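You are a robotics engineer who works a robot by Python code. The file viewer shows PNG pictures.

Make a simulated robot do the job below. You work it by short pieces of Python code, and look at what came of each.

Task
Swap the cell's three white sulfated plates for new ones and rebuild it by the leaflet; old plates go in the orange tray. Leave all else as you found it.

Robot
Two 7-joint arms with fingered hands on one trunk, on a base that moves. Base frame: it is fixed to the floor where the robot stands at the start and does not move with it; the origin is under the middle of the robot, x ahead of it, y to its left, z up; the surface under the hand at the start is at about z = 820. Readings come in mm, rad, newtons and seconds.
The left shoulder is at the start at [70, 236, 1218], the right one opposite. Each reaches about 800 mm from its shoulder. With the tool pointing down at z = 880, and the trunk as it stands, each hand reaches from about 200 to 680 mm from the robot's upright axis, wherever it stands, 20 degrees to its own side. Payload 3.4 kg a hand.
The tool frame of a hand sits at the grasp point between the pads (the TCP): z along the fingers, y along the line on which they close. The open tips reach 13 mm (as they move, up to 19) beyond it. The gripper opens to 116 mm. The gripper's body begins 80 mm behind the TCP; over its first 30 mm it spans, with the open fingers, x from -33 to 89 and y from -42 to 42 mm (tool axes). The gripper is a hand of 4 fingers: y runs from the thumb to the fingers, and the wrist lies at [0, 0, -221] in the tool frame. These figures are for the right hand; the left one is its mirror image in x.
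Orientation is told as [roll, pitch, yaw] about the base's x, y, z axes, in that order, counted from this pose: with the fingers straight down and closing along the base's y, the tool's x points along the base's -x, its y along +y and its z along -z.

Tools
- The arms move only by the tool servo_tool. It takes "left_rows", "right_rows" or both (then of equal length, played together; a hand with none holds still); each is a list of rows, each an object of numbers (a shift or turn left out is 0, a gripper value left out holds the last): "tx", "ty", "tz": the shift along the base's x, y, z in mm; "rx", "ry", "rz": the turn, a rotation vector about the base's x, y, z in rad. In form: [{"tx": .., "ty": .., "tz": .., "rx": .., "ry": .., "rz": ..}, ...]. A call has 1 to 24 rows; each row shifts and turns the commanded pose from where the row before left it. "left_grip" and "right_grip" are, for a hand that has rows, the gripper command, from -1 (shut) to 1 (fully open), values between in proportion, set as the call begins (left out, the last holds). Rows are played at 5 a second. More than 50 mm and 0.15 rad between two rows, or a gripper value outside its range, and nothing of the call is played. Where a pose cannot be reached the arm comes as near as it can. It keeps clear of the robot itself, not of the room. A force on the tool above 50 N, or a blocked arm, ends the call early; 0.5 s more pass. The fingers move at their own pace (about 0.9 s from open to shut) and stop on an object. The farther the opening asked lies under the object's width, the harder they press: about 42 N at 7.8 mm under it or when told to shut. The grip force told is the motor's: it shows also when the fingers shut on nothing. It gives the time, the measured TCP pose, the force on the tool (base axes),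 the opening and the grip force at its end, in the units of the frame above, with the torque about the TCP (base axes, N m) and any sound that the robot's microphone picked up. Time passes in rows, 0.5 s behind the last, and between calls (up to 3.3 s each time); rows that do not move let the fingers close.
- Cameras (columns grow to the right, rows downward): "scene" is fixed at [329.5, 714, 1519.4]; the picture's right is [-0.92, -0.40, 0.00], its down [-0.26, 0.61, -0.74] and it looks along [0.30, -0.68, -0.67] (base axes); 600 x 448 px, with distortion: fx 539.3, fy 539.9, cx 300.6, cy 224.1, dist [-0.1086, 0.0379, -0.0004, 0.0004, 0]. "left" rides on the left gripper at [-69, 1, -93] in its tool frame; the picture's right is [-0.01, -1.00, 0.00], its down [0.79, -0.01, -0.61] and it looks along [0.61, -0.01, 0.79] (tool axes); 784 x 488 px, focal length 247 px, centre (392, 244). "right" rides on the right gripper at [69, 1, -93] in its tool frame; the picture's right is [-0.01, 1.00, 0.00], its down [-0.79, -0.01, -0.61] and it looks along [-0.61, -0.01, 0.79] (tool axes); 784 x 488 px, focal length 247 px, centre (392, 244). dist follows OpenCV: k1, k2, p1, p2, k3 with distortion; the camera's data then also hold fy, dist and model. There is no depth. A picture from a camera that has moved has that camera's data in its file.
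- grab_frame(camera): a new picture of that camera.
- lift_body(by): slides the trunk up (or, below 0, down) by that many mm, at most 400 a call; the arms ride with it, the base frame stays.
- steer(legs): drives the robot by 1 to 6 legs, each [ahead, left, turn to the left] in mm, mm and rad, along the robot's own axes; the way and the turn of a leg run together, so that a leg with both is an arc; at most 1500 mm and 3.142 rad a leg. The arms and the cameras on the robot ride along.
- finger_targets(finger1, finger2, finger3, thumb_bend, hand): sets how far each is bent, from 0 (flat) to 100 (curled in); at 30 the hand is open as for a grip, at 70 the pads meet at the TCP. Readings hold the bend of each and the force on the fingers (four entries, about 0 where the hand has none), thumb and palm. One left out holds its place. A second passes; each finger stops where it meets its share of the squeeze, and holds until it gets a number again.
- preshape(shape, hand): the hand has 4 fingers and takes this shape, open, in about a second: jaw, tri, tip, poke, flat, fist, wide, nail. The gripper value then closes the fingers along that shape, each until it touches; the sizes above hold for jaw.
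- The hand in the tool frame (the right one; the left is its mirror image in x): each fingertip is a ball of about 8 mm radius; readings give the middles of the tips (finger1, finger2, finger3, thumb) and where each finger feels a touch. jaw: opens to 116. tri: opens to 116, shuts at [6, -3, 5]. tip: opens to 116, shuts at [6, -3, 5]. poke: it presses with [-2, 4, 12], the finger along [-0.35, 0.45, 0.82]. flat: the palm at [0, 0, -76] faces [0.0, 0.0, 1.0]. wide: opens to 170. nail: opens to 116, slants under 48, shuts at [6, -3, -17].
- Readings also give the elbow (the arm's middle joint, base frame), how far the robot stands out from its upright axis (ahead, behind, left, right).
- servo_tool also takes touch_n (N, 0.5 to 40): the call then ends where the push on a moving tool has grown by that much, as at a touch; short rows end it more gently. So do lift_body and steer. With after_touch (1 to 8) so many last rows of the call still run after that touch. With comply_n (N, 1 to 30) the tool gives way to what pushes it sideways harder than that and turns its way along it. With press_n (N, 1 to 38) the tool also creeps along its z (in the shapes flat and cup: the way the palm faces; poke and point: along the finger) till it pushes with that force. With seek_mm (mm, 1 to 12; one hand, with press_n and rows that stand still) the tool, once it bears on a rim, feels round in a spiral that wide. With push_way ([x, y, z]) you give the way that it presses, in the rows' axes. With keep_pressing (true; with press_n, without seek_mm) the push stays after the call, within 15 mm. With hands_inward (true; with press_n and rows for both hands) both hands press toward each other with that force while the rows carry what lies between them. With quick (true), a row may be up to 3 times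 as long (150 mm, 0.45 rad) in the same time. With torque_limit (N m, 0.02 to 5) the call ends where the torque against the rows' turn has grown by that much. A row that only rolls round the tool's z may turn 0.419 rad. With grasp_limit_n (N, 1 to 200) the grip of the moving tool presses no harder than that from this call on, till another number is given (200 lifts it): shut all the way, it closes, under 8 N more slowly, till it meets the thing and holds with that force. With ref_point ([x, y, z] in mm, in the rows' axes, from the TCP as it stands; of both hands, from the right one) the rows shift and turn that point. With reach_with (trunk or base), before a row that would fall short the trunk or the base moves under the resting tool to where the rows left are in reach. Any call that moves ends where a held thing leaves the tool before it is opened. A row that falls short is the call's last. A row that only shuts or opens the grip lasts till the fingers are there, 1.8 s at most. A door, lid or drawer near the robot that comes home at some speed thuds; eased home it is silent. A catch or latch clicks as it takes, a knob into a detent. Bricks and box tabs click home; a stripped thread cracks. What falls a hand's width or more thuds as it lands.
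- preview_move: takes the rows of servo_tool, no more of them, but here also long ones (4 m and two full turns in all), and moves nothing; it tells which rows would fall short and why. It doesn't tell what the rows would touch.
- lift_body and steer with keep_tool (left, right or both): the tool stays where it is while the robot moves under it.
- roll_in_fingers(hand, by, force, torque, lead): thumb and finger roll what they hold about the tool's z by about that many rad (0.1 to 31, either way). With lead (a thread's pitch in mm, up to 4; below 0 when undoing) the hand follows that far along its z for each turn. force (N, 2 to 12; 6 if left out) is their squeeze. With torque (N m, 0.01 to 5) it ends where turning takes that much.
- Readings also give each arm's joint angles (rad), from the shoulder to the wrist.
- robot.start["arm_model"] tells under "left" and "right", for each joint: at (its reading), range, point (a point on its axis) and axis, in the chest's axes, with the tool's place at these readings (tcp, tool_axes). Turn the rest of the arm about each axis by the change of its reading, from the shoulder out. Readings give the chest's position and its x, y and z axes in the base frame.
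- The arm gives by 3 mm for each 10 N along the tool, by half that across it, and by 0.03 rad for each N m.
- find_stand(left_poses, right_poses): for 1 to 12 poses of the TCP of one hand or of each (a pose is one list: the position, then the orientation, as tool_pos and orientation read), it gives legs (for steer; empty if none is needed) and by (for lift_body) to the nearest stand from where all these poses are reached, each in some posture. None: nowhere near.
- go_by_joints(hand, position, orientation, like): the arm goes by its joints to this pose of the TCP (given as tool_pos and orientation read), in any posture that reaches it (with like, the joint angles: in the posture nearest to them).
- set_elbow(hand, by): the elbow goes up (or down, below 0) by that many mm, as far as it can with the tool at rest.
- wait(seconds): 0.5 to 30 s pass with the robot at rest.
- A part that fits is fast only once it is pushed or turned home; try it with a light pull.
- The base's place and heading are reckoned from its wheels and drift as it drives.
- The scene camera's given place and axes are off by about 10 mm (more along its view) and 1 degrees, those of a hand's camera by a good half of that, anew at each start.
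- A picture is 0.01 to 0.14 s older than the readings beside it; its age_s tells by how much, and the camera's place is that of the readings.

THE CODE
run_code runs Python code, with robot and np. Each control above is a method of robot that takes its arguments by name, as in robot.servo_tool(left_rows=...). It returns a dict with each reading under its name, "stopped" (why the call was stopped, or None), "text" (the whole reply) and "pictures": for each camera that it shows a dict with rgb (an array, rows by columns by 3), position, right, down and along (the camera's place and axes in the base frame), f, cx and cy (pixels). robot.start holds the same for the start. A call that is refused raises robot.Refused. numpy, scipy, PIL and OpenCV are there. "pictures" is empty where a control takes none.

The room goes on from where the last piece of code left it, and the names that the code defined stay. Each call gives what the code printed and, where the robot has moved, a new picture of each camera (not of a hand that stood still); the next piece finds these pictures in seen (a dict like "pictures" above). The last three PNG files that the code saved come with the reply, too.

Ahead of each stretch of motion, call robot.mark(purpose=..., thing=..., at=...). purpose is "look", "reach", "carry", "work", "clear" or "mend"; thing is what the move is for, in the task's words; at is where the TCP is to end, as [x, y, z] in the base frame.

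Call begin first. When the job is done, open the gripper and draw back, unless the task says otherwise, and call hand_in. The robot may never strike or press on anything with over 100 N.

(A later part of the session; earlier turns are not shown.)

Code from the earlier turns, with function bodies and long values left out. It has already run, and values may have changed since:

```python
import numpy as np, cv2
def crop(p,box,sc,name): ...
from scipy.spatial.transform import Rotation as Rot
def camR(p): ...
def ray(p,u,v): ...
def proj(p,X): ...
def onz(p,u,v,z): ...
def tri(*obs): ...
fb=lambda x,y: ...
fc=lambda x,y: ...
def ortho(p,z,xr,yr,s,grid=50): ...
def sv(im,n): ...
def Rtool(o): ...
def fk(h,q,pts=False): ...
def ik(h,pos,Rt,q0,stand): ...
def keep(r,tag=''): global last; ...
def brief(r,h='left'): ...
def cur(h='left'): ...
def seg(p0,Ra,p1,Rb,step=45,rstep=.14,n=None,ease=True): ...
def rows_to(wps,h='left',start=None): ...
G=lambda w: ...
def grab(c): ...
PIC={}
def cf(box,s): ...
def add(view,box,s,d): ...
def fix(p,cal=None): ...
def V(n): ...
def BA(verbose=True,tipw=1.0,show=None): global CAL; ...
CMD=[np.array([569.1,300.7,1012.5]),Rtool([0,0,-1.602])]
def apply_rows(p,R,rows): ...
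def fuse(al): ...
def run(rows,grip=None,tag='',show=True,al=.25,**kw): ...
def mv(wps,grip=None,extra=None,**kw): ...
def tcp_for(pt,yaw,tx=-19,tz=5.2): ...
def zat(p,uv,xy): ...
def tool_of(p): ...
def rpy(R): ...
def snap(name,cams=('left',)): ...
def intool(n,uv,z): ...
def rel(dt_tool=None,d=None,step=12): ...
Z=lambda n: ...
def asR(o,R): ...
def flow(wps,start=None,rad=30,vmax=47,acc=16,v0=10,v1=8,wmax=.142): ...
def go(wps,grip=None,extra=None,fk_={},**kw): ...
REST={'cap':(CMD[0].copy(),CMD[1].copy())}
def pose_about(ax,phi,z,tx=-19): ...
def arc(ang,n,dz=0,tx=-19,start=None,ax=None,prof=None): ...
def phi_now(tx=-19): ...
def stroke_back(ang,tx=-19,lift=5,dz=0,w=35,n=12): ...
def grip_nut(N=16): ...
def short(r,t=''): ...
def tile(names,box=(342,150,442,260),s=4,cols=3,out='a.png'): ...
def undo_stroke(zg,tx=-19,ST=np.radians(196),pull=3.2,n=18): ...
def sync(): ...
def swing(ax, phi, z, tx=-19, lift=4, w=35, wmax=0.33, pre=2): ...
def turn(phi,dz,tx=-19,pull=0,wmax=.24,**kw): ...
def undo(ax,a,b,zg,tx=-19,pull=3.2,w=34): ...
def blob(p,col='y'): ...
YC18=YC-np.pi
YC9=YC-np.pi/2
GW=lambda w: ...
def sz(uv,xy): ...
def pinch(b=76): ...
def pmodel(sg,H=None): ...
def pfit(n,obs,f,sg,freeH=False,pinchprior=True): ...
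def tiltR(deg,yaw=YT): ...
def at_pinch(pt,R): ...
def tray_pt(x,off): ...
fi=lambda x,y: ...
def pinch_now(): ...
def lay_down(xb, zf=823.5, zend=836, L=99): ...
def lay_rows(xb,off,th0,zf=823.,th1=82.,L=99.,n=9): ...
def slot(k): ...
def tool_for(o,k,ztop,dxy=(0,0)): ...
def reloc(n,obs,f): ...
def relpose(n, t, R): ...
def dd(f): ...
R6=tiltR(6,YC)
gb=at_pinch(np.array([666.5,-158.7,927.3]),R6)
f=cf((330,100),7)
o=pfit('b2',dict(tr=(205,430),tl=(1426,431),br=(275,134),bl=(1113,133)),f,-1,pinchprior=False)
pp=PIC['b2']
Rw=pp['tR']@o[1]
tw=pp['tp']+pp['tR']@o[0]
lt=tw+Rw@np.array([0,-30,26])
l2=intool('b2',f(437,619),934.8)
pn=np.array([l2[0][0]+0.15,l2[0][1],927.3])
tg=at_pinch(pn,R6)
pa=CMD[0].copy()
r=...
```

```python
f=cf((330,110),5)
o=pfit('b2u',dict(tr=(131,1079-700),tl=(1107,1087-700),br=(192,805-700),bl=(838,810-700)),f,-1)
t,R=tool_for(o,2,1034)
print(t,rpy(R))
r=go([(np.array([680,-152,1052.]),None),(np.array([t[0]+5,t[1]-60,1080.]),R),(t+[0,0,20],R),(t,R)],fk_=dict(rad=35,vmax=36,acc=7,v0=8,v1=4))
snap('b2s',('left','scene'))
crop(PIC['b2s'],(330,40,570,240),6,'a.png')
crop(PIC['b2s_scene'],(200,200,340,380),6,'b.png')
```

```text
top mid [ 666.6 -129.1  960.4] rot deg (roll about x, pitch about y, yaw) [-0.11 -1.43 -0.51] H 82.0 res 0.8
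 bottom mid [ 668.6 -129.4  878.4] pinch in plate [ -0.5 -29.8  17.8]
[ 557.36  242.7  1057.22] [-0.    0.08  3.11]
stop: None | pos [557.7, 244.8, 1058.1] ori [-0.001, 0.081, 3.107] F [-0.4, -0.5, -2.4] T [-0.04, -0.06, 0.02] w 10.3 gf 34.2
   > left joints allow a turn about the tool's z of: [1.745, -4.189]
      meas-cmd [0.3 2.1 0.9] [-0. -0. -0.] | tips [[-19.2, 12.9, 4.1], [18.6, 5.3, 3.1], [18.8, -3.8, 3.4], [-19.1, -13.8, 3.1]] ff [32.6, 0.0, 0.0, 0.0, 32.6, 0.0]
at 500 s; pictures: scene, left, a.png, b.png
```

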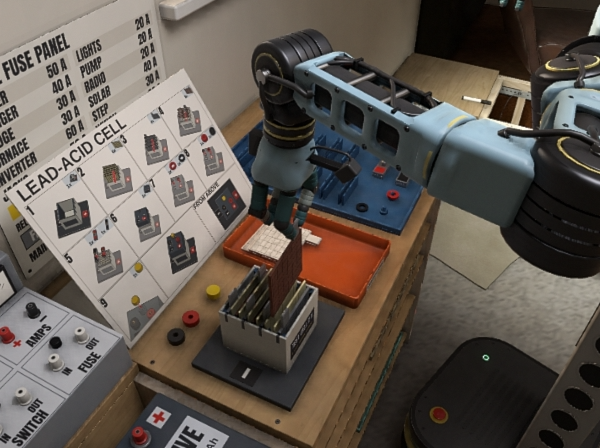

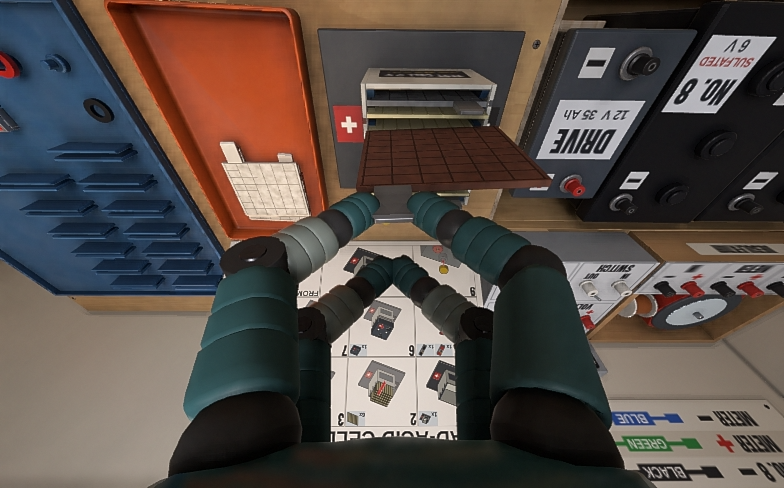

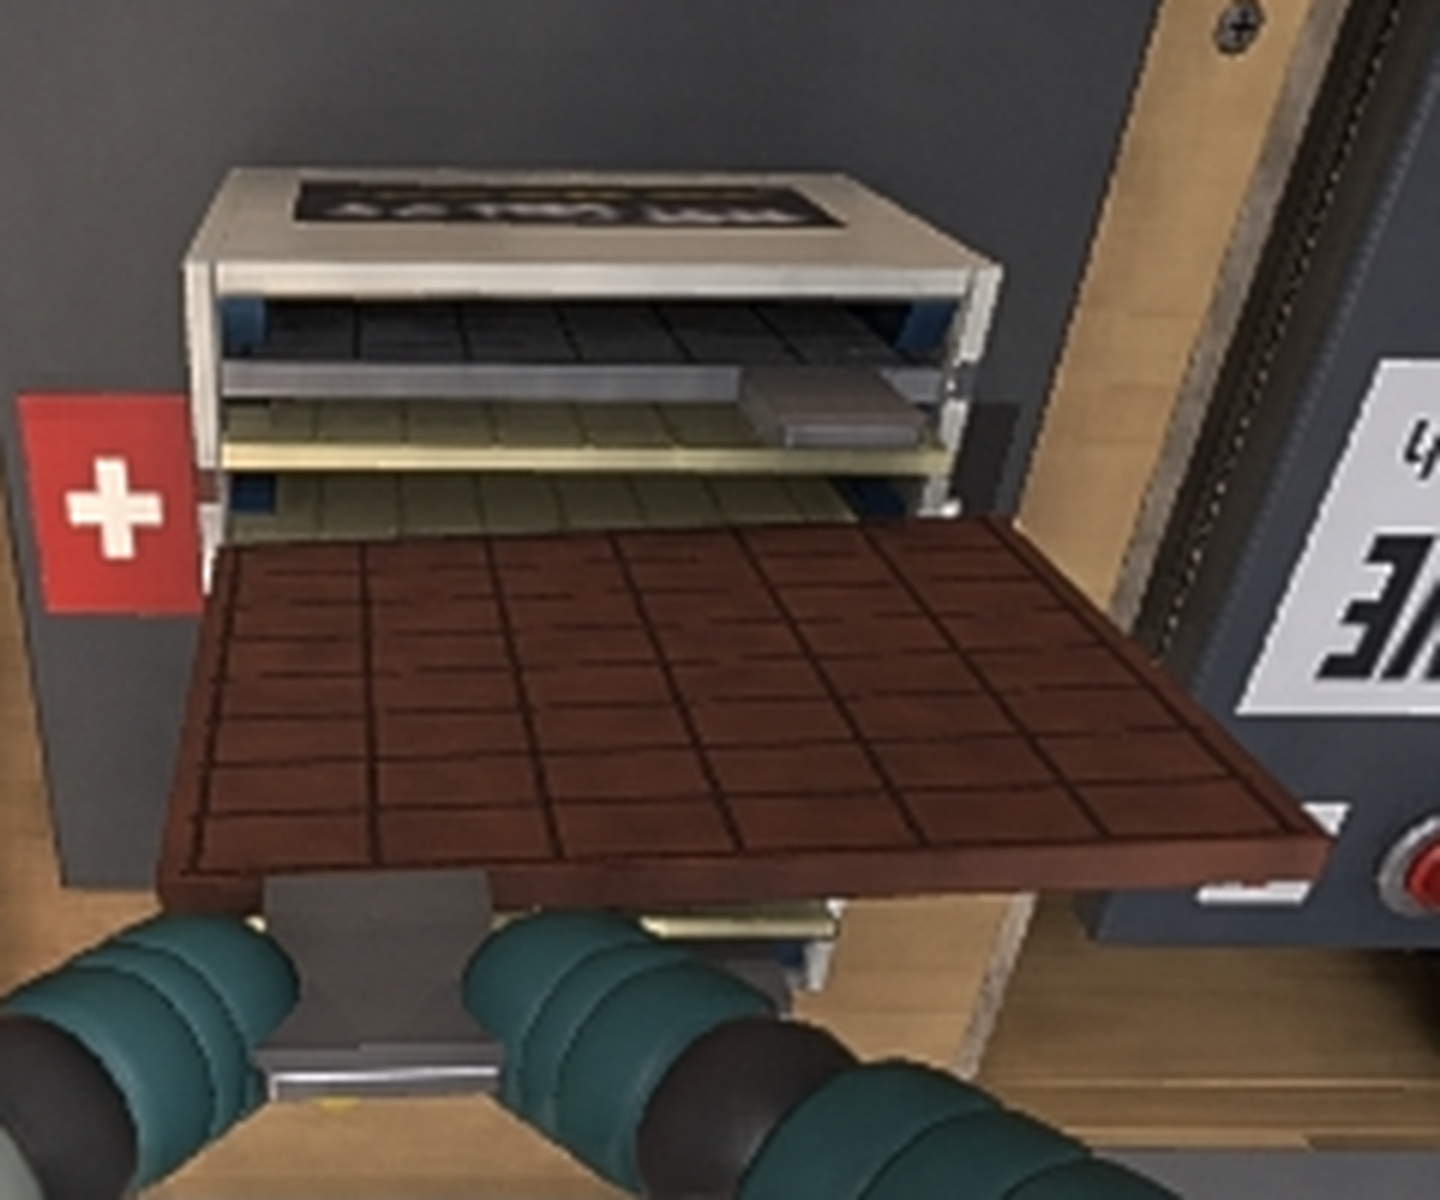

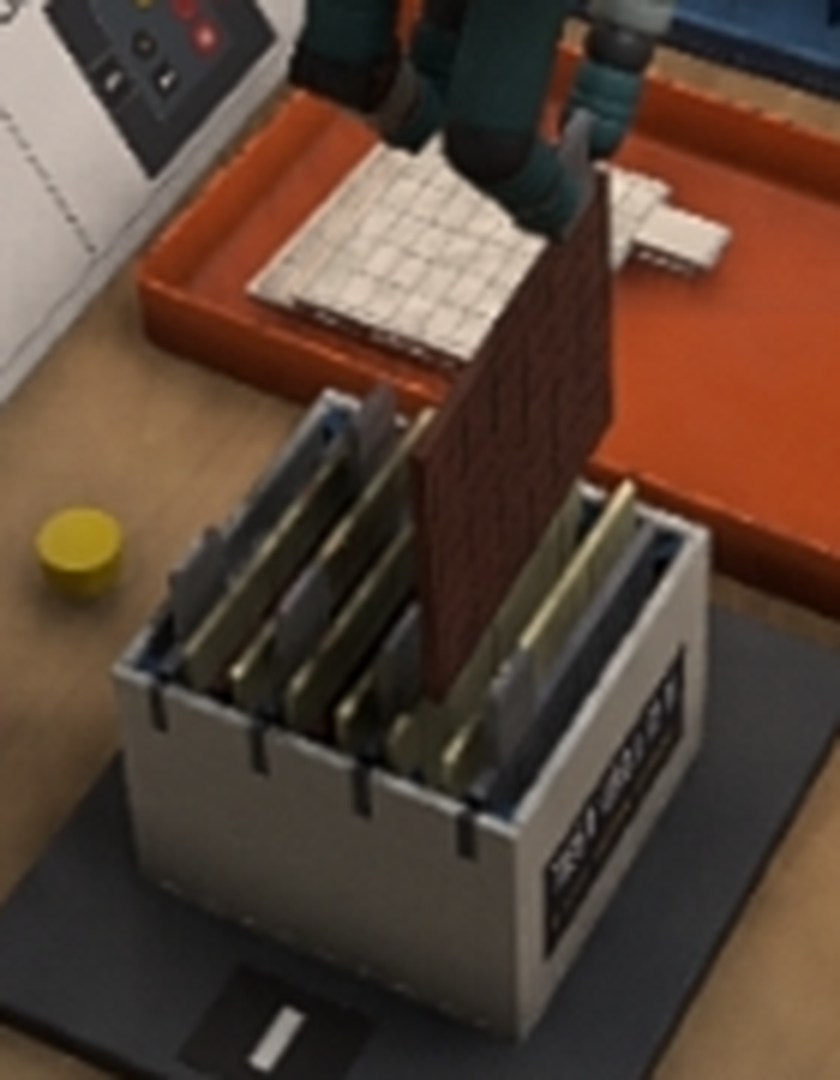

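```python
f=cf((330,40),6)
n=reloc('b2s',dict(case_fr=(183,262),case_fl=(1004,265),s1r=(222,458),s1l=(952,461),lug1=(853,436)),f)
print(PIC[n]['tp'])
o=pfit(n,dict(tr=(159,881),tl=(1333,836),br=(218,548),bl=(1005,517)),f,-1)
t,R=tool_for(o,2,1034)
print(t-PIC[n]['tp'],np.degrees(Rot.from_matrix(R@PIC[n]['tR'].T).as_rotvec()))
p_,R_=relpose(n,t,R)
assert np.linalg.norm(p_-CMD[0])<8
r=mv([(p_+np.array([0,0,-5]),R_,4),(p_+np.array([0,0,-17]),R_,6)],touch_n=3)
snap('b2t',('left',))
crop(PIC['b2t'],(330,40,570,240),6,'a.png')
```

```text
reloc [-0.57 -0.46 -0.37] [-0.04  0.05 -0.13] res 0.9
[ 556.65  244.62 1057.25]
 top mid [ 538.5  275.1 1032.9] rot deg (roll about x, pitch about y, yaw) [-0.64  0.14  2.36] H 82.0 res 0.9
 bottom mid [538.3 274.2 950.9] pinch in plate [ -0.6 -30.   18.5]
[ 0.52 -2.97  0.77] [ 0.63 -0.17 -2.36]
stop: None | pos [558.1, 240.0, 1041.2] ori [-0.013, 0.081, 3.069] F [0.4, 0.2, -1.7] T [-0.06, 0.01, 0.03] w 10.2 gf 33.5
   > left joints allow a turn about the tool's z of: [1.745, -4.189]
      meas-cmd [ 0.1 -0.3 -0. ] [ 0. -0.  0.] | tips [[-19.2, 12.9, 4.1], [18.6, 5.3, 3.1], [18.8, -3.8, 3.4], [-19.1, -13.8, 3.1]] ff [33.1, 0.1, 0.0, 0.0, 33.1, 0.0]
at 501 s; pictures: scene, left, a.png
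```

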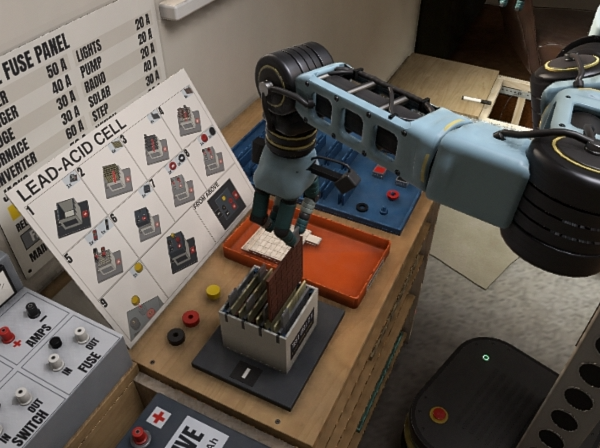

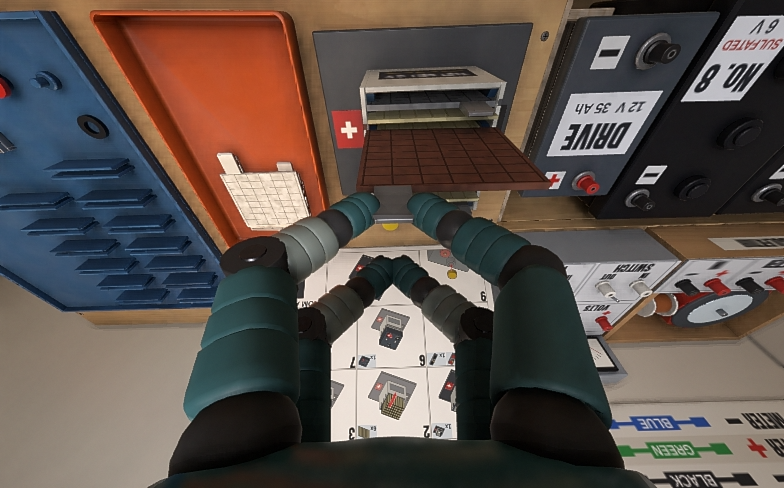

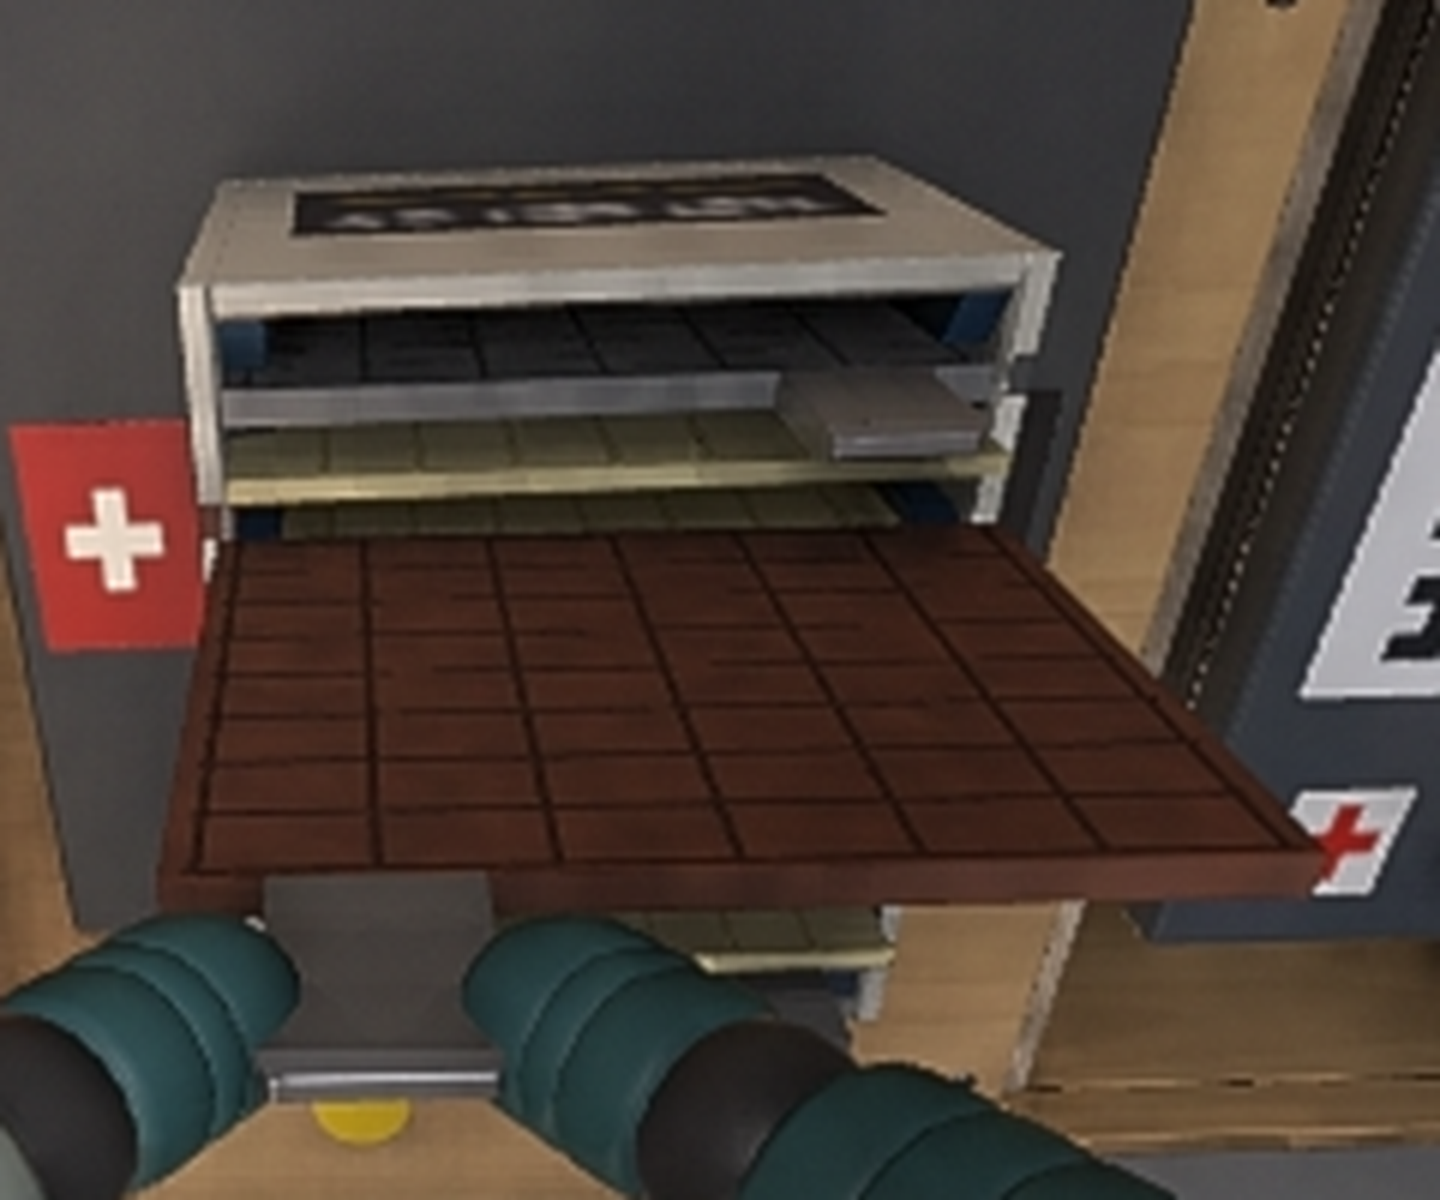

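```python
n=reloc('b2t',dict(case_fr=(176,286),case_fl=(1064,254),s1r=(226,493),s1l=(1008,461),lug1=(906,445)),f)
print(PIC[n]['tp'])
o=pfit(n,dict(tr=(159,880),tl=(1325,852),br=(218,542),bl=(997,524)),f,-1)
t,R=tool_for(o,2,1017)
print(t-PIC[n]['tp'],np.degrees(Rot.from_matrix(R@PIC[n]['tR'].T).as_rotvec()), slot(2))
```

```text
reloc [-1.15  0.92  0.38] [ 0.08  0.11 -0.01] res 1.5
[ 557.46  240.77 1040.42]
 top mid [ 541.2  272.2 1016.3] rot deg (roll about x, pitch about y, yaw) [-0.23  0.51 -0.77] H 82.0 res 0.6
 bottom mid [540.5 271.9 934.3] pinch in plate [ -0.9 -30.1  18.5]
[-0.63  1.05  0.76] [ 0.21 -0.52  0.77] [540.41 273.08]
at 501 s; pictures: none, as the robot has not moved
```

```python
p_,R_=relpose(n,t,R)
pa=p_.copy()
r=mv([(pa+np.array([0,0,-3]),R_,3),(pa+np.array([0,0,-30]),R_,5.5),(np.r_[pa[:2],950],R_,8),(np.r_[pa[:2],940],R_,2)],touch_n=4)
snap('b2w',('left','scene'))
crop(PIC['b2w'],(320,70,640,330),5,'a.png')
```

```text
stop: stopped in row 19 (left hand): the force on the tool changed by as much as was asked; the commanded pose now lies on the row's line, as far along as the tool got | pos [557.6, 240.1, 944.2] ori [-0.014, 0.09, 3.078] F [1.9, -0.8, -0.6] T [-0.02, -0.03, 0.05] w 10.2 gf 33.6
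   > left joints allow a turn about the tool's z of: [1.745, -4.014]
   > stopped in row 19 (left hand): the force on the tool changed by as much as was asked; the commanded pose now lies on the row's line, as far along as the tool got
      meas-cmd [ 0.2 -1.1  4.2] [-0. -0. -0.] | tips [[-19.2, 12.9, 4.1], [18.6, 5.3, 3.1], [18.8, -3.8, 3.4], [-17.4, -13.8, 3.4]] ff [34.4, 0.0, 0.0, 0.0, 33.9, 0.0]
at 506 s; pictures: scene, left, a.png
```

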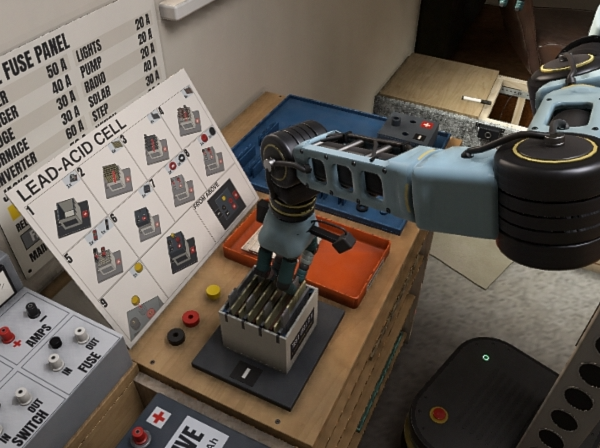

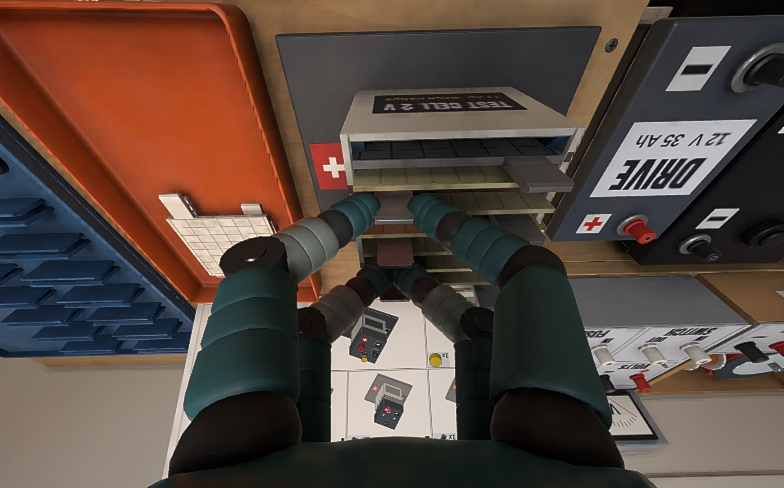

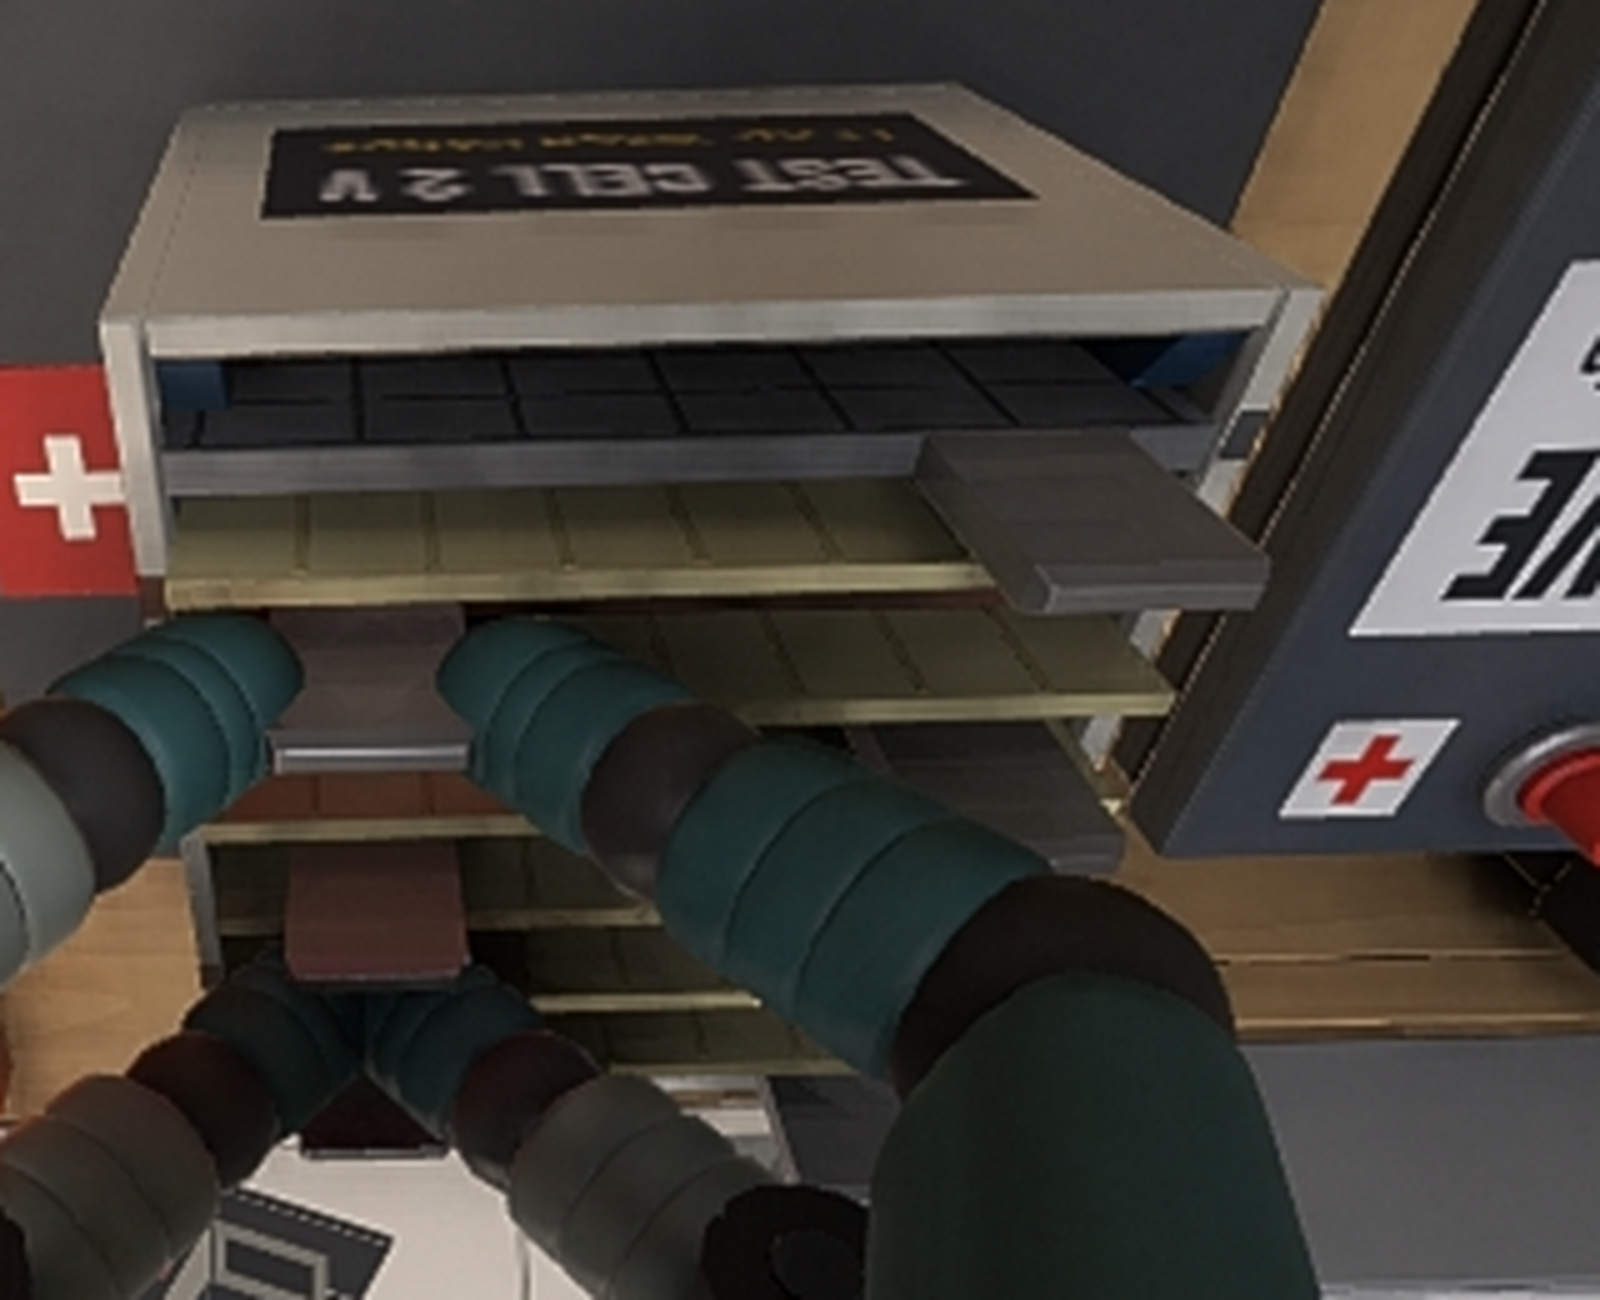

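```python
robot.mark(purpose='clear',thing='new brown plate',at=[558,240,985])
r=run(Z(2),GW(33))
ps,Rs=REST['rstrap']
Rs=Rtool([0,0,YC9-0.005])
robot.mark(purpose='reach',thing='red strap',at=list(map(float,ps)))
pa=CMD[0].copy()
r=mv([(pa+[0,0,10],None,5),(pa+[0,0,32],None,12)])
snap('c1',('left','scene'))
r=go([(np.array([556,215,1000.]),None),(np.array([550,-60,965.]),Rtool([0,0,YC18+1.0])),(np.r_[ps[:2],920],Rs),(np.r_[ps[:2],872],Rs)],fk_=dict(rad=40,vmax=45,acc=12,v0=10,v1=5))
snap('s1',('left','scene'))
crop(PIC['s1'],(250,60,550,340),5,'a.png')
crop(PIC['s1_scene'],(200,240,340,390),7,'b.png')
crop(PIC['c1'],(300,60,620,300),5,'c.png')
```

```text
stop: None | pos [557.6, 239.9, 943.8] ori [-0.015, 0.09, 3.078] F [-0.3, -0.1, 0.0] T [0.02, -0.01, 0.03] w 33.0 gf 0.0
   > left joints allow a turn about the tool's z of: [1.745, -4.014]
      meas-cmd [ 0.  -0.2 -0.4] [ 0. -0.  0.] | tips [[-18.9, 25.2, 3.9], [19.1, 23.4, 5.1], [19.1, -24.4, 4.5], [-18.1, -26.2, 4.4]] ff [0.1, 0.0, 0.1, 0.0, 0.0, 0.1]
stop: None | pos [557.0, 240.8, 976.0] ori [-0.018, 0.089, 3.077] F [0.0, 0.9, -0.1] T [0.02, -0.01, 0.01] w 33.9 gf 0.0
   > left joints allow a turn about the tool's z of: [1.745, -4.189]
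      meas-cmd [-0.6  0.8 -0.1] [ 0.  0. -0.] | tips [[-18.9, 25.2, 3.9], [19.1, 23.4, 5.1], [19.1, -24.4, 4.5], [-18.0, -24.4, 3.8]] ff [0.0, 0.0, 0.1, 0.0, 0.0, 0.0]
stop: None | pos [545.9, -244.3, 871.1] ori [-0.003, 0.001, -1.617] F [-0.5, 0.4, 0.9] T [0.0, -0.03, -0.01] w 34.0 gf 0.0
   > left joints allow a turn about the tool's z of: [4.538, -2.094]
      meas-cmd [-0.5  0.1 -0.9] [ 0.  0. -0.] | tips [[-18.9, 25.2, 3.9], [19.1, 23.4, 5.1], [19.1, -24.4, 4.5], [-18.0, -24.4, 3.8]] ff [0.0, 0.0, 0.0, 0.0, 0.0, 0.0]
at 513 s; pictures: scene, left, a.png, b.png, c.png
```

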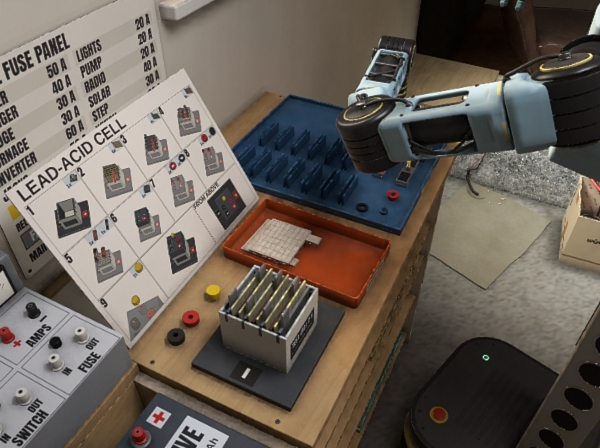

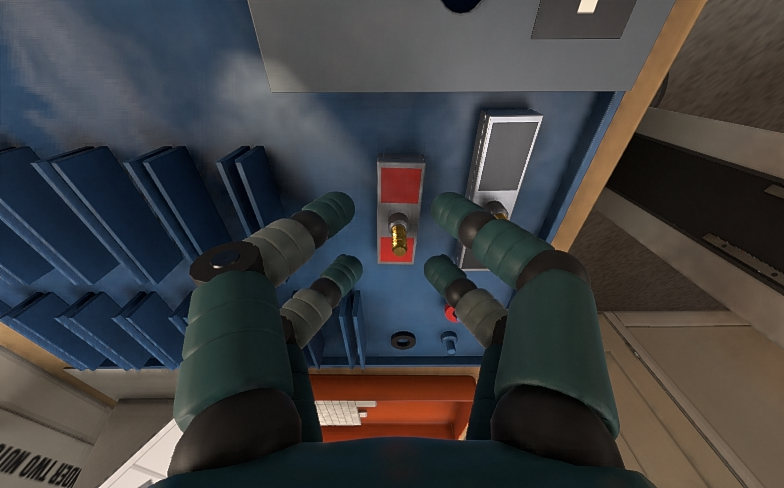

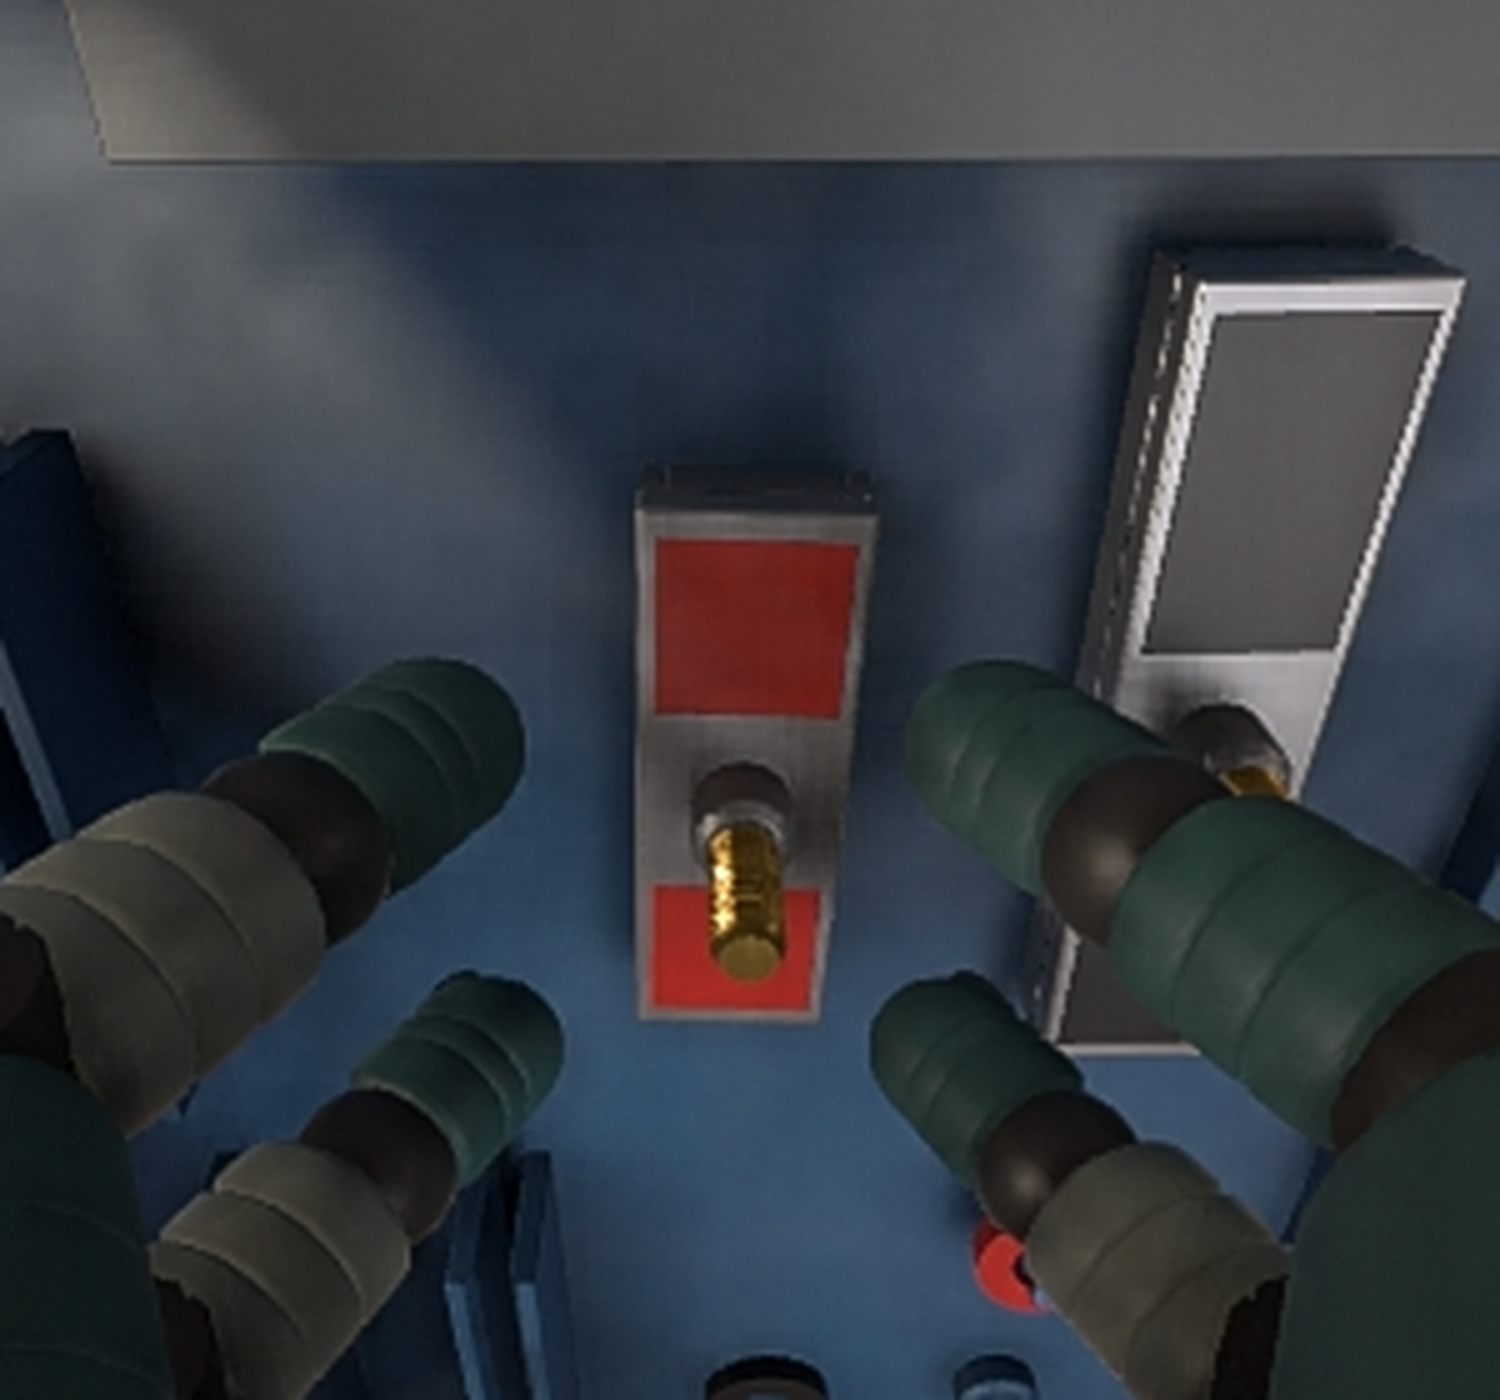

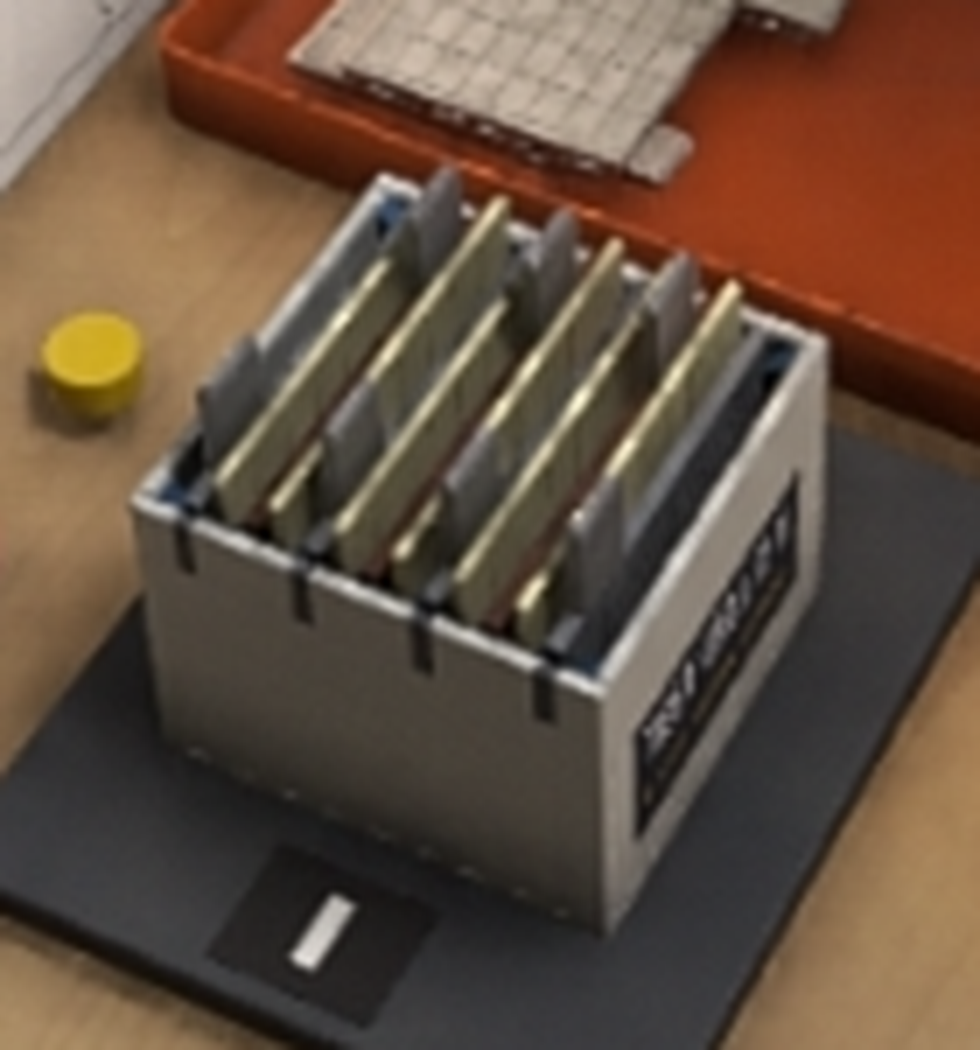

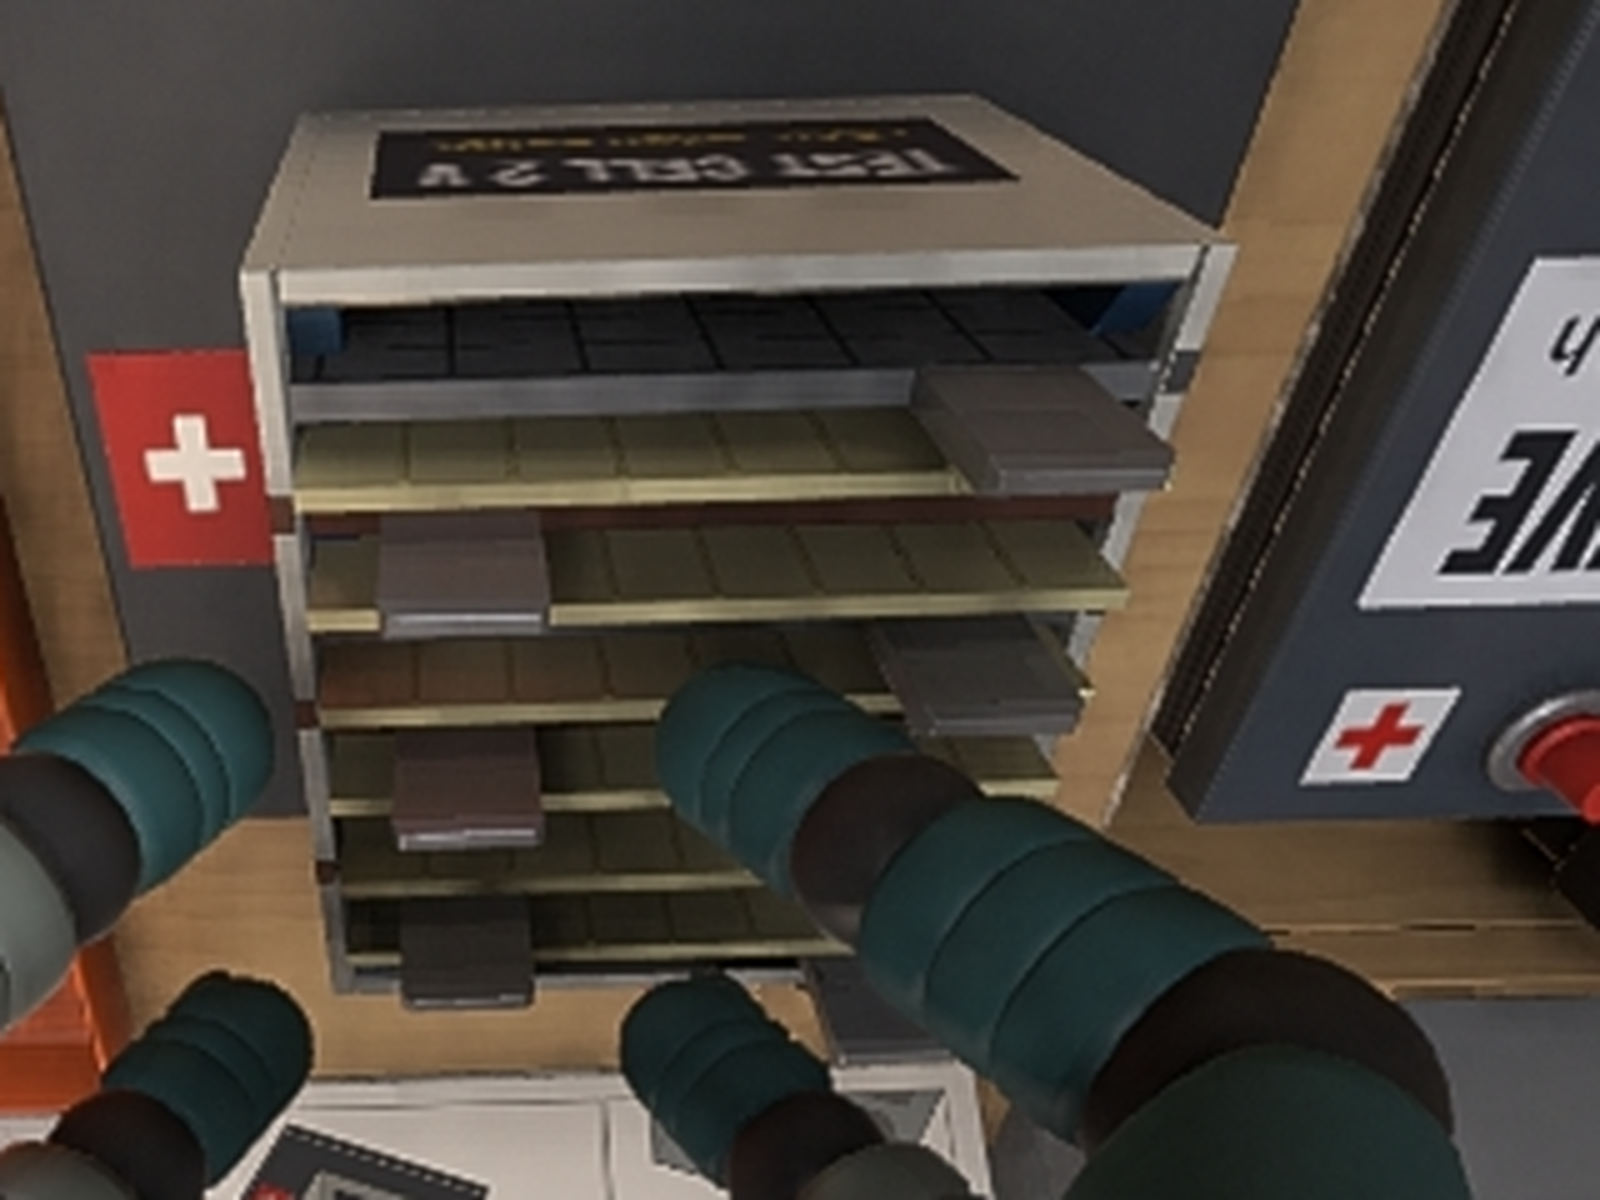

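```python
f=cf((300,60),5)
n=reloc('c1',dict(case_fr=(239,271),case_fl=(1238,242),s1r=(294,497),s2r=(306,619),s2l=(1126,599),s3r=(320,717),s4r=(329,806),lug1=(1084,478)),f)
for uv in ((464,626),(470,839),(468,1001),(1084,478),(1000,726),(898,1055)): print(intool(n,f(*uv),945.5)[0])
f=cf((250,60),5)
def rect(nm,f,pts,z):
    P=np.array([intool(nm,f(*uv),z)[0] for uv in pts]); Q=np.array([intool(nm,f(*uv),z)[1] for uv in pts])
    c=P.mean(0); ax=(P[2]+P[3]-P[0]-P[1])/2; w=(P[1]+P[2]-P[0]-P[3])/2
    print('centre',c,'tool',Q.mean(0),'L',np.linalg.norm(ax).round(1),'W',np.linalg.norm(w).round(1),'dir',np.degrees(np.arctan2(ax[1],ax[0])).round(2))
    return c,np.arctan2(ax[1],ax[0])
for z in (839,840,841): c,a=rect('s1',f,[(636,511),(879,515),(819,1022),(638,1019)],z)
print(intool('s1',f(747,957),869))
```

```text
reloc [-0.28 -0.45 -1.11] [-0.04  0.03  0.1 ] res 2.1
[539.35 243.19 945.5 ]
[567.88 242.23 945.5 ]
[595.99 240.39 945.5 ]
[527.61 303.92 945.5 ]
[556.03 302.52 945.5 ]
[611.97 301.12 945.5 ]
centre [ 542.52 -238.32  839.  ] tool [ 4.96 -2.97 32.97] L 69.4 W 24.7 dir 85.57
centre [ 542.53 -238.95  840.  ] tool [ 4.33 -2.94 31.97] L 68.8 W 24.5 dir 85.57
centre [ 542.54 -239.58  841.  ] tool [ 3.7  -2.91 30.97] L 68.3 W 24.3 dir 85.57
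(array([ 542.65, -239.32,  869.  ]), array([ 3.99, -2.93,  2.97]))
at 513 s; pictures: none, as the robot has not moved
```

```python
f1=cf((0,0),1)
print('holder',intool('s1',f1(241,156),855)[0],intool('s1',f1(264,146),826)[0], intool('s1',f1(355,292),855)[0])
for z in (840,): cb,ab=rect('s1',f,[(1200,283),(1466,279),(1240,1052),(1052,1053)],z)
Rs=Rtool([0,0,np.radians(85.57)-np.pi])
tg=np.array([542.7,-239.2,839.0])
h=intool('s1',f1(241,156),855)[0]
assert h[0]>605
r=mv([(tg+[0,0,14],Rs,10),(tg,Rs,5)],touch_n=4)
snap('s1d',('left',))
r=run(Z(7),-1,grasp_limit_n=20)
snap('s1g',('left',))
tile(['s1d','s1g'],box=(310,130,480,320),s=5,cols=2,out='a.png')
```

```text
holder [ 609.8  -284.56  855.  ] [ 613.05 -280.63  826.  ] [ 572.34 -195.07  855.  ]
centre [ 487.58 -243.97  840.  ] tool [ -3.19 -57.6   32.22] L 96.2 W 25.0 dir 89.76
stop: None | pos [542.3, -239.1, 839.3] ori [-0.002, 0.004, -1.643] F [0.4, -0.4, 0.6] T [0.02, -0.01, 0.01] w 34.0 gf 0.1
   > left joints allow a turn about the tool's z of: [4.363, -2.094]
      meas-cmd [-0.4  0.1  0.3] [0.   0.   0.01] | tips [[-18.9, 25.2, 3.9], [19.1, 23.4, 5.1], [19.1, -24.4, 4.5], [-18.0, -24.4, 3.8]] ff [0.2, 0.9, 0.1, 0.1, 0.0, 0.1]
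stop: None | pos [542.4, -239.0, 838.9] ori [-0.001, 0.004, -1.643] F [0.6, -0.1, 0.8] T [0.03, -0.04, 0.0] w 21.9 gf 20.0
   > left joints allow a turn about the tool's z of: [4.363, -2.094]
      meas-cmd [-0.2  0.2 -0.2] [0. 0. 0.] | tips [[-19.0, 18.4, 3.5], [18.8, 18.2, 4.1], [18.9, -17.2, 3.9], [-18.1, -17.9, 4.4]] ff [19.4, 19.7, 18.1, 0.1, 18.5, 0.1]
at 518 s; pictures: scene, left, a.png
```

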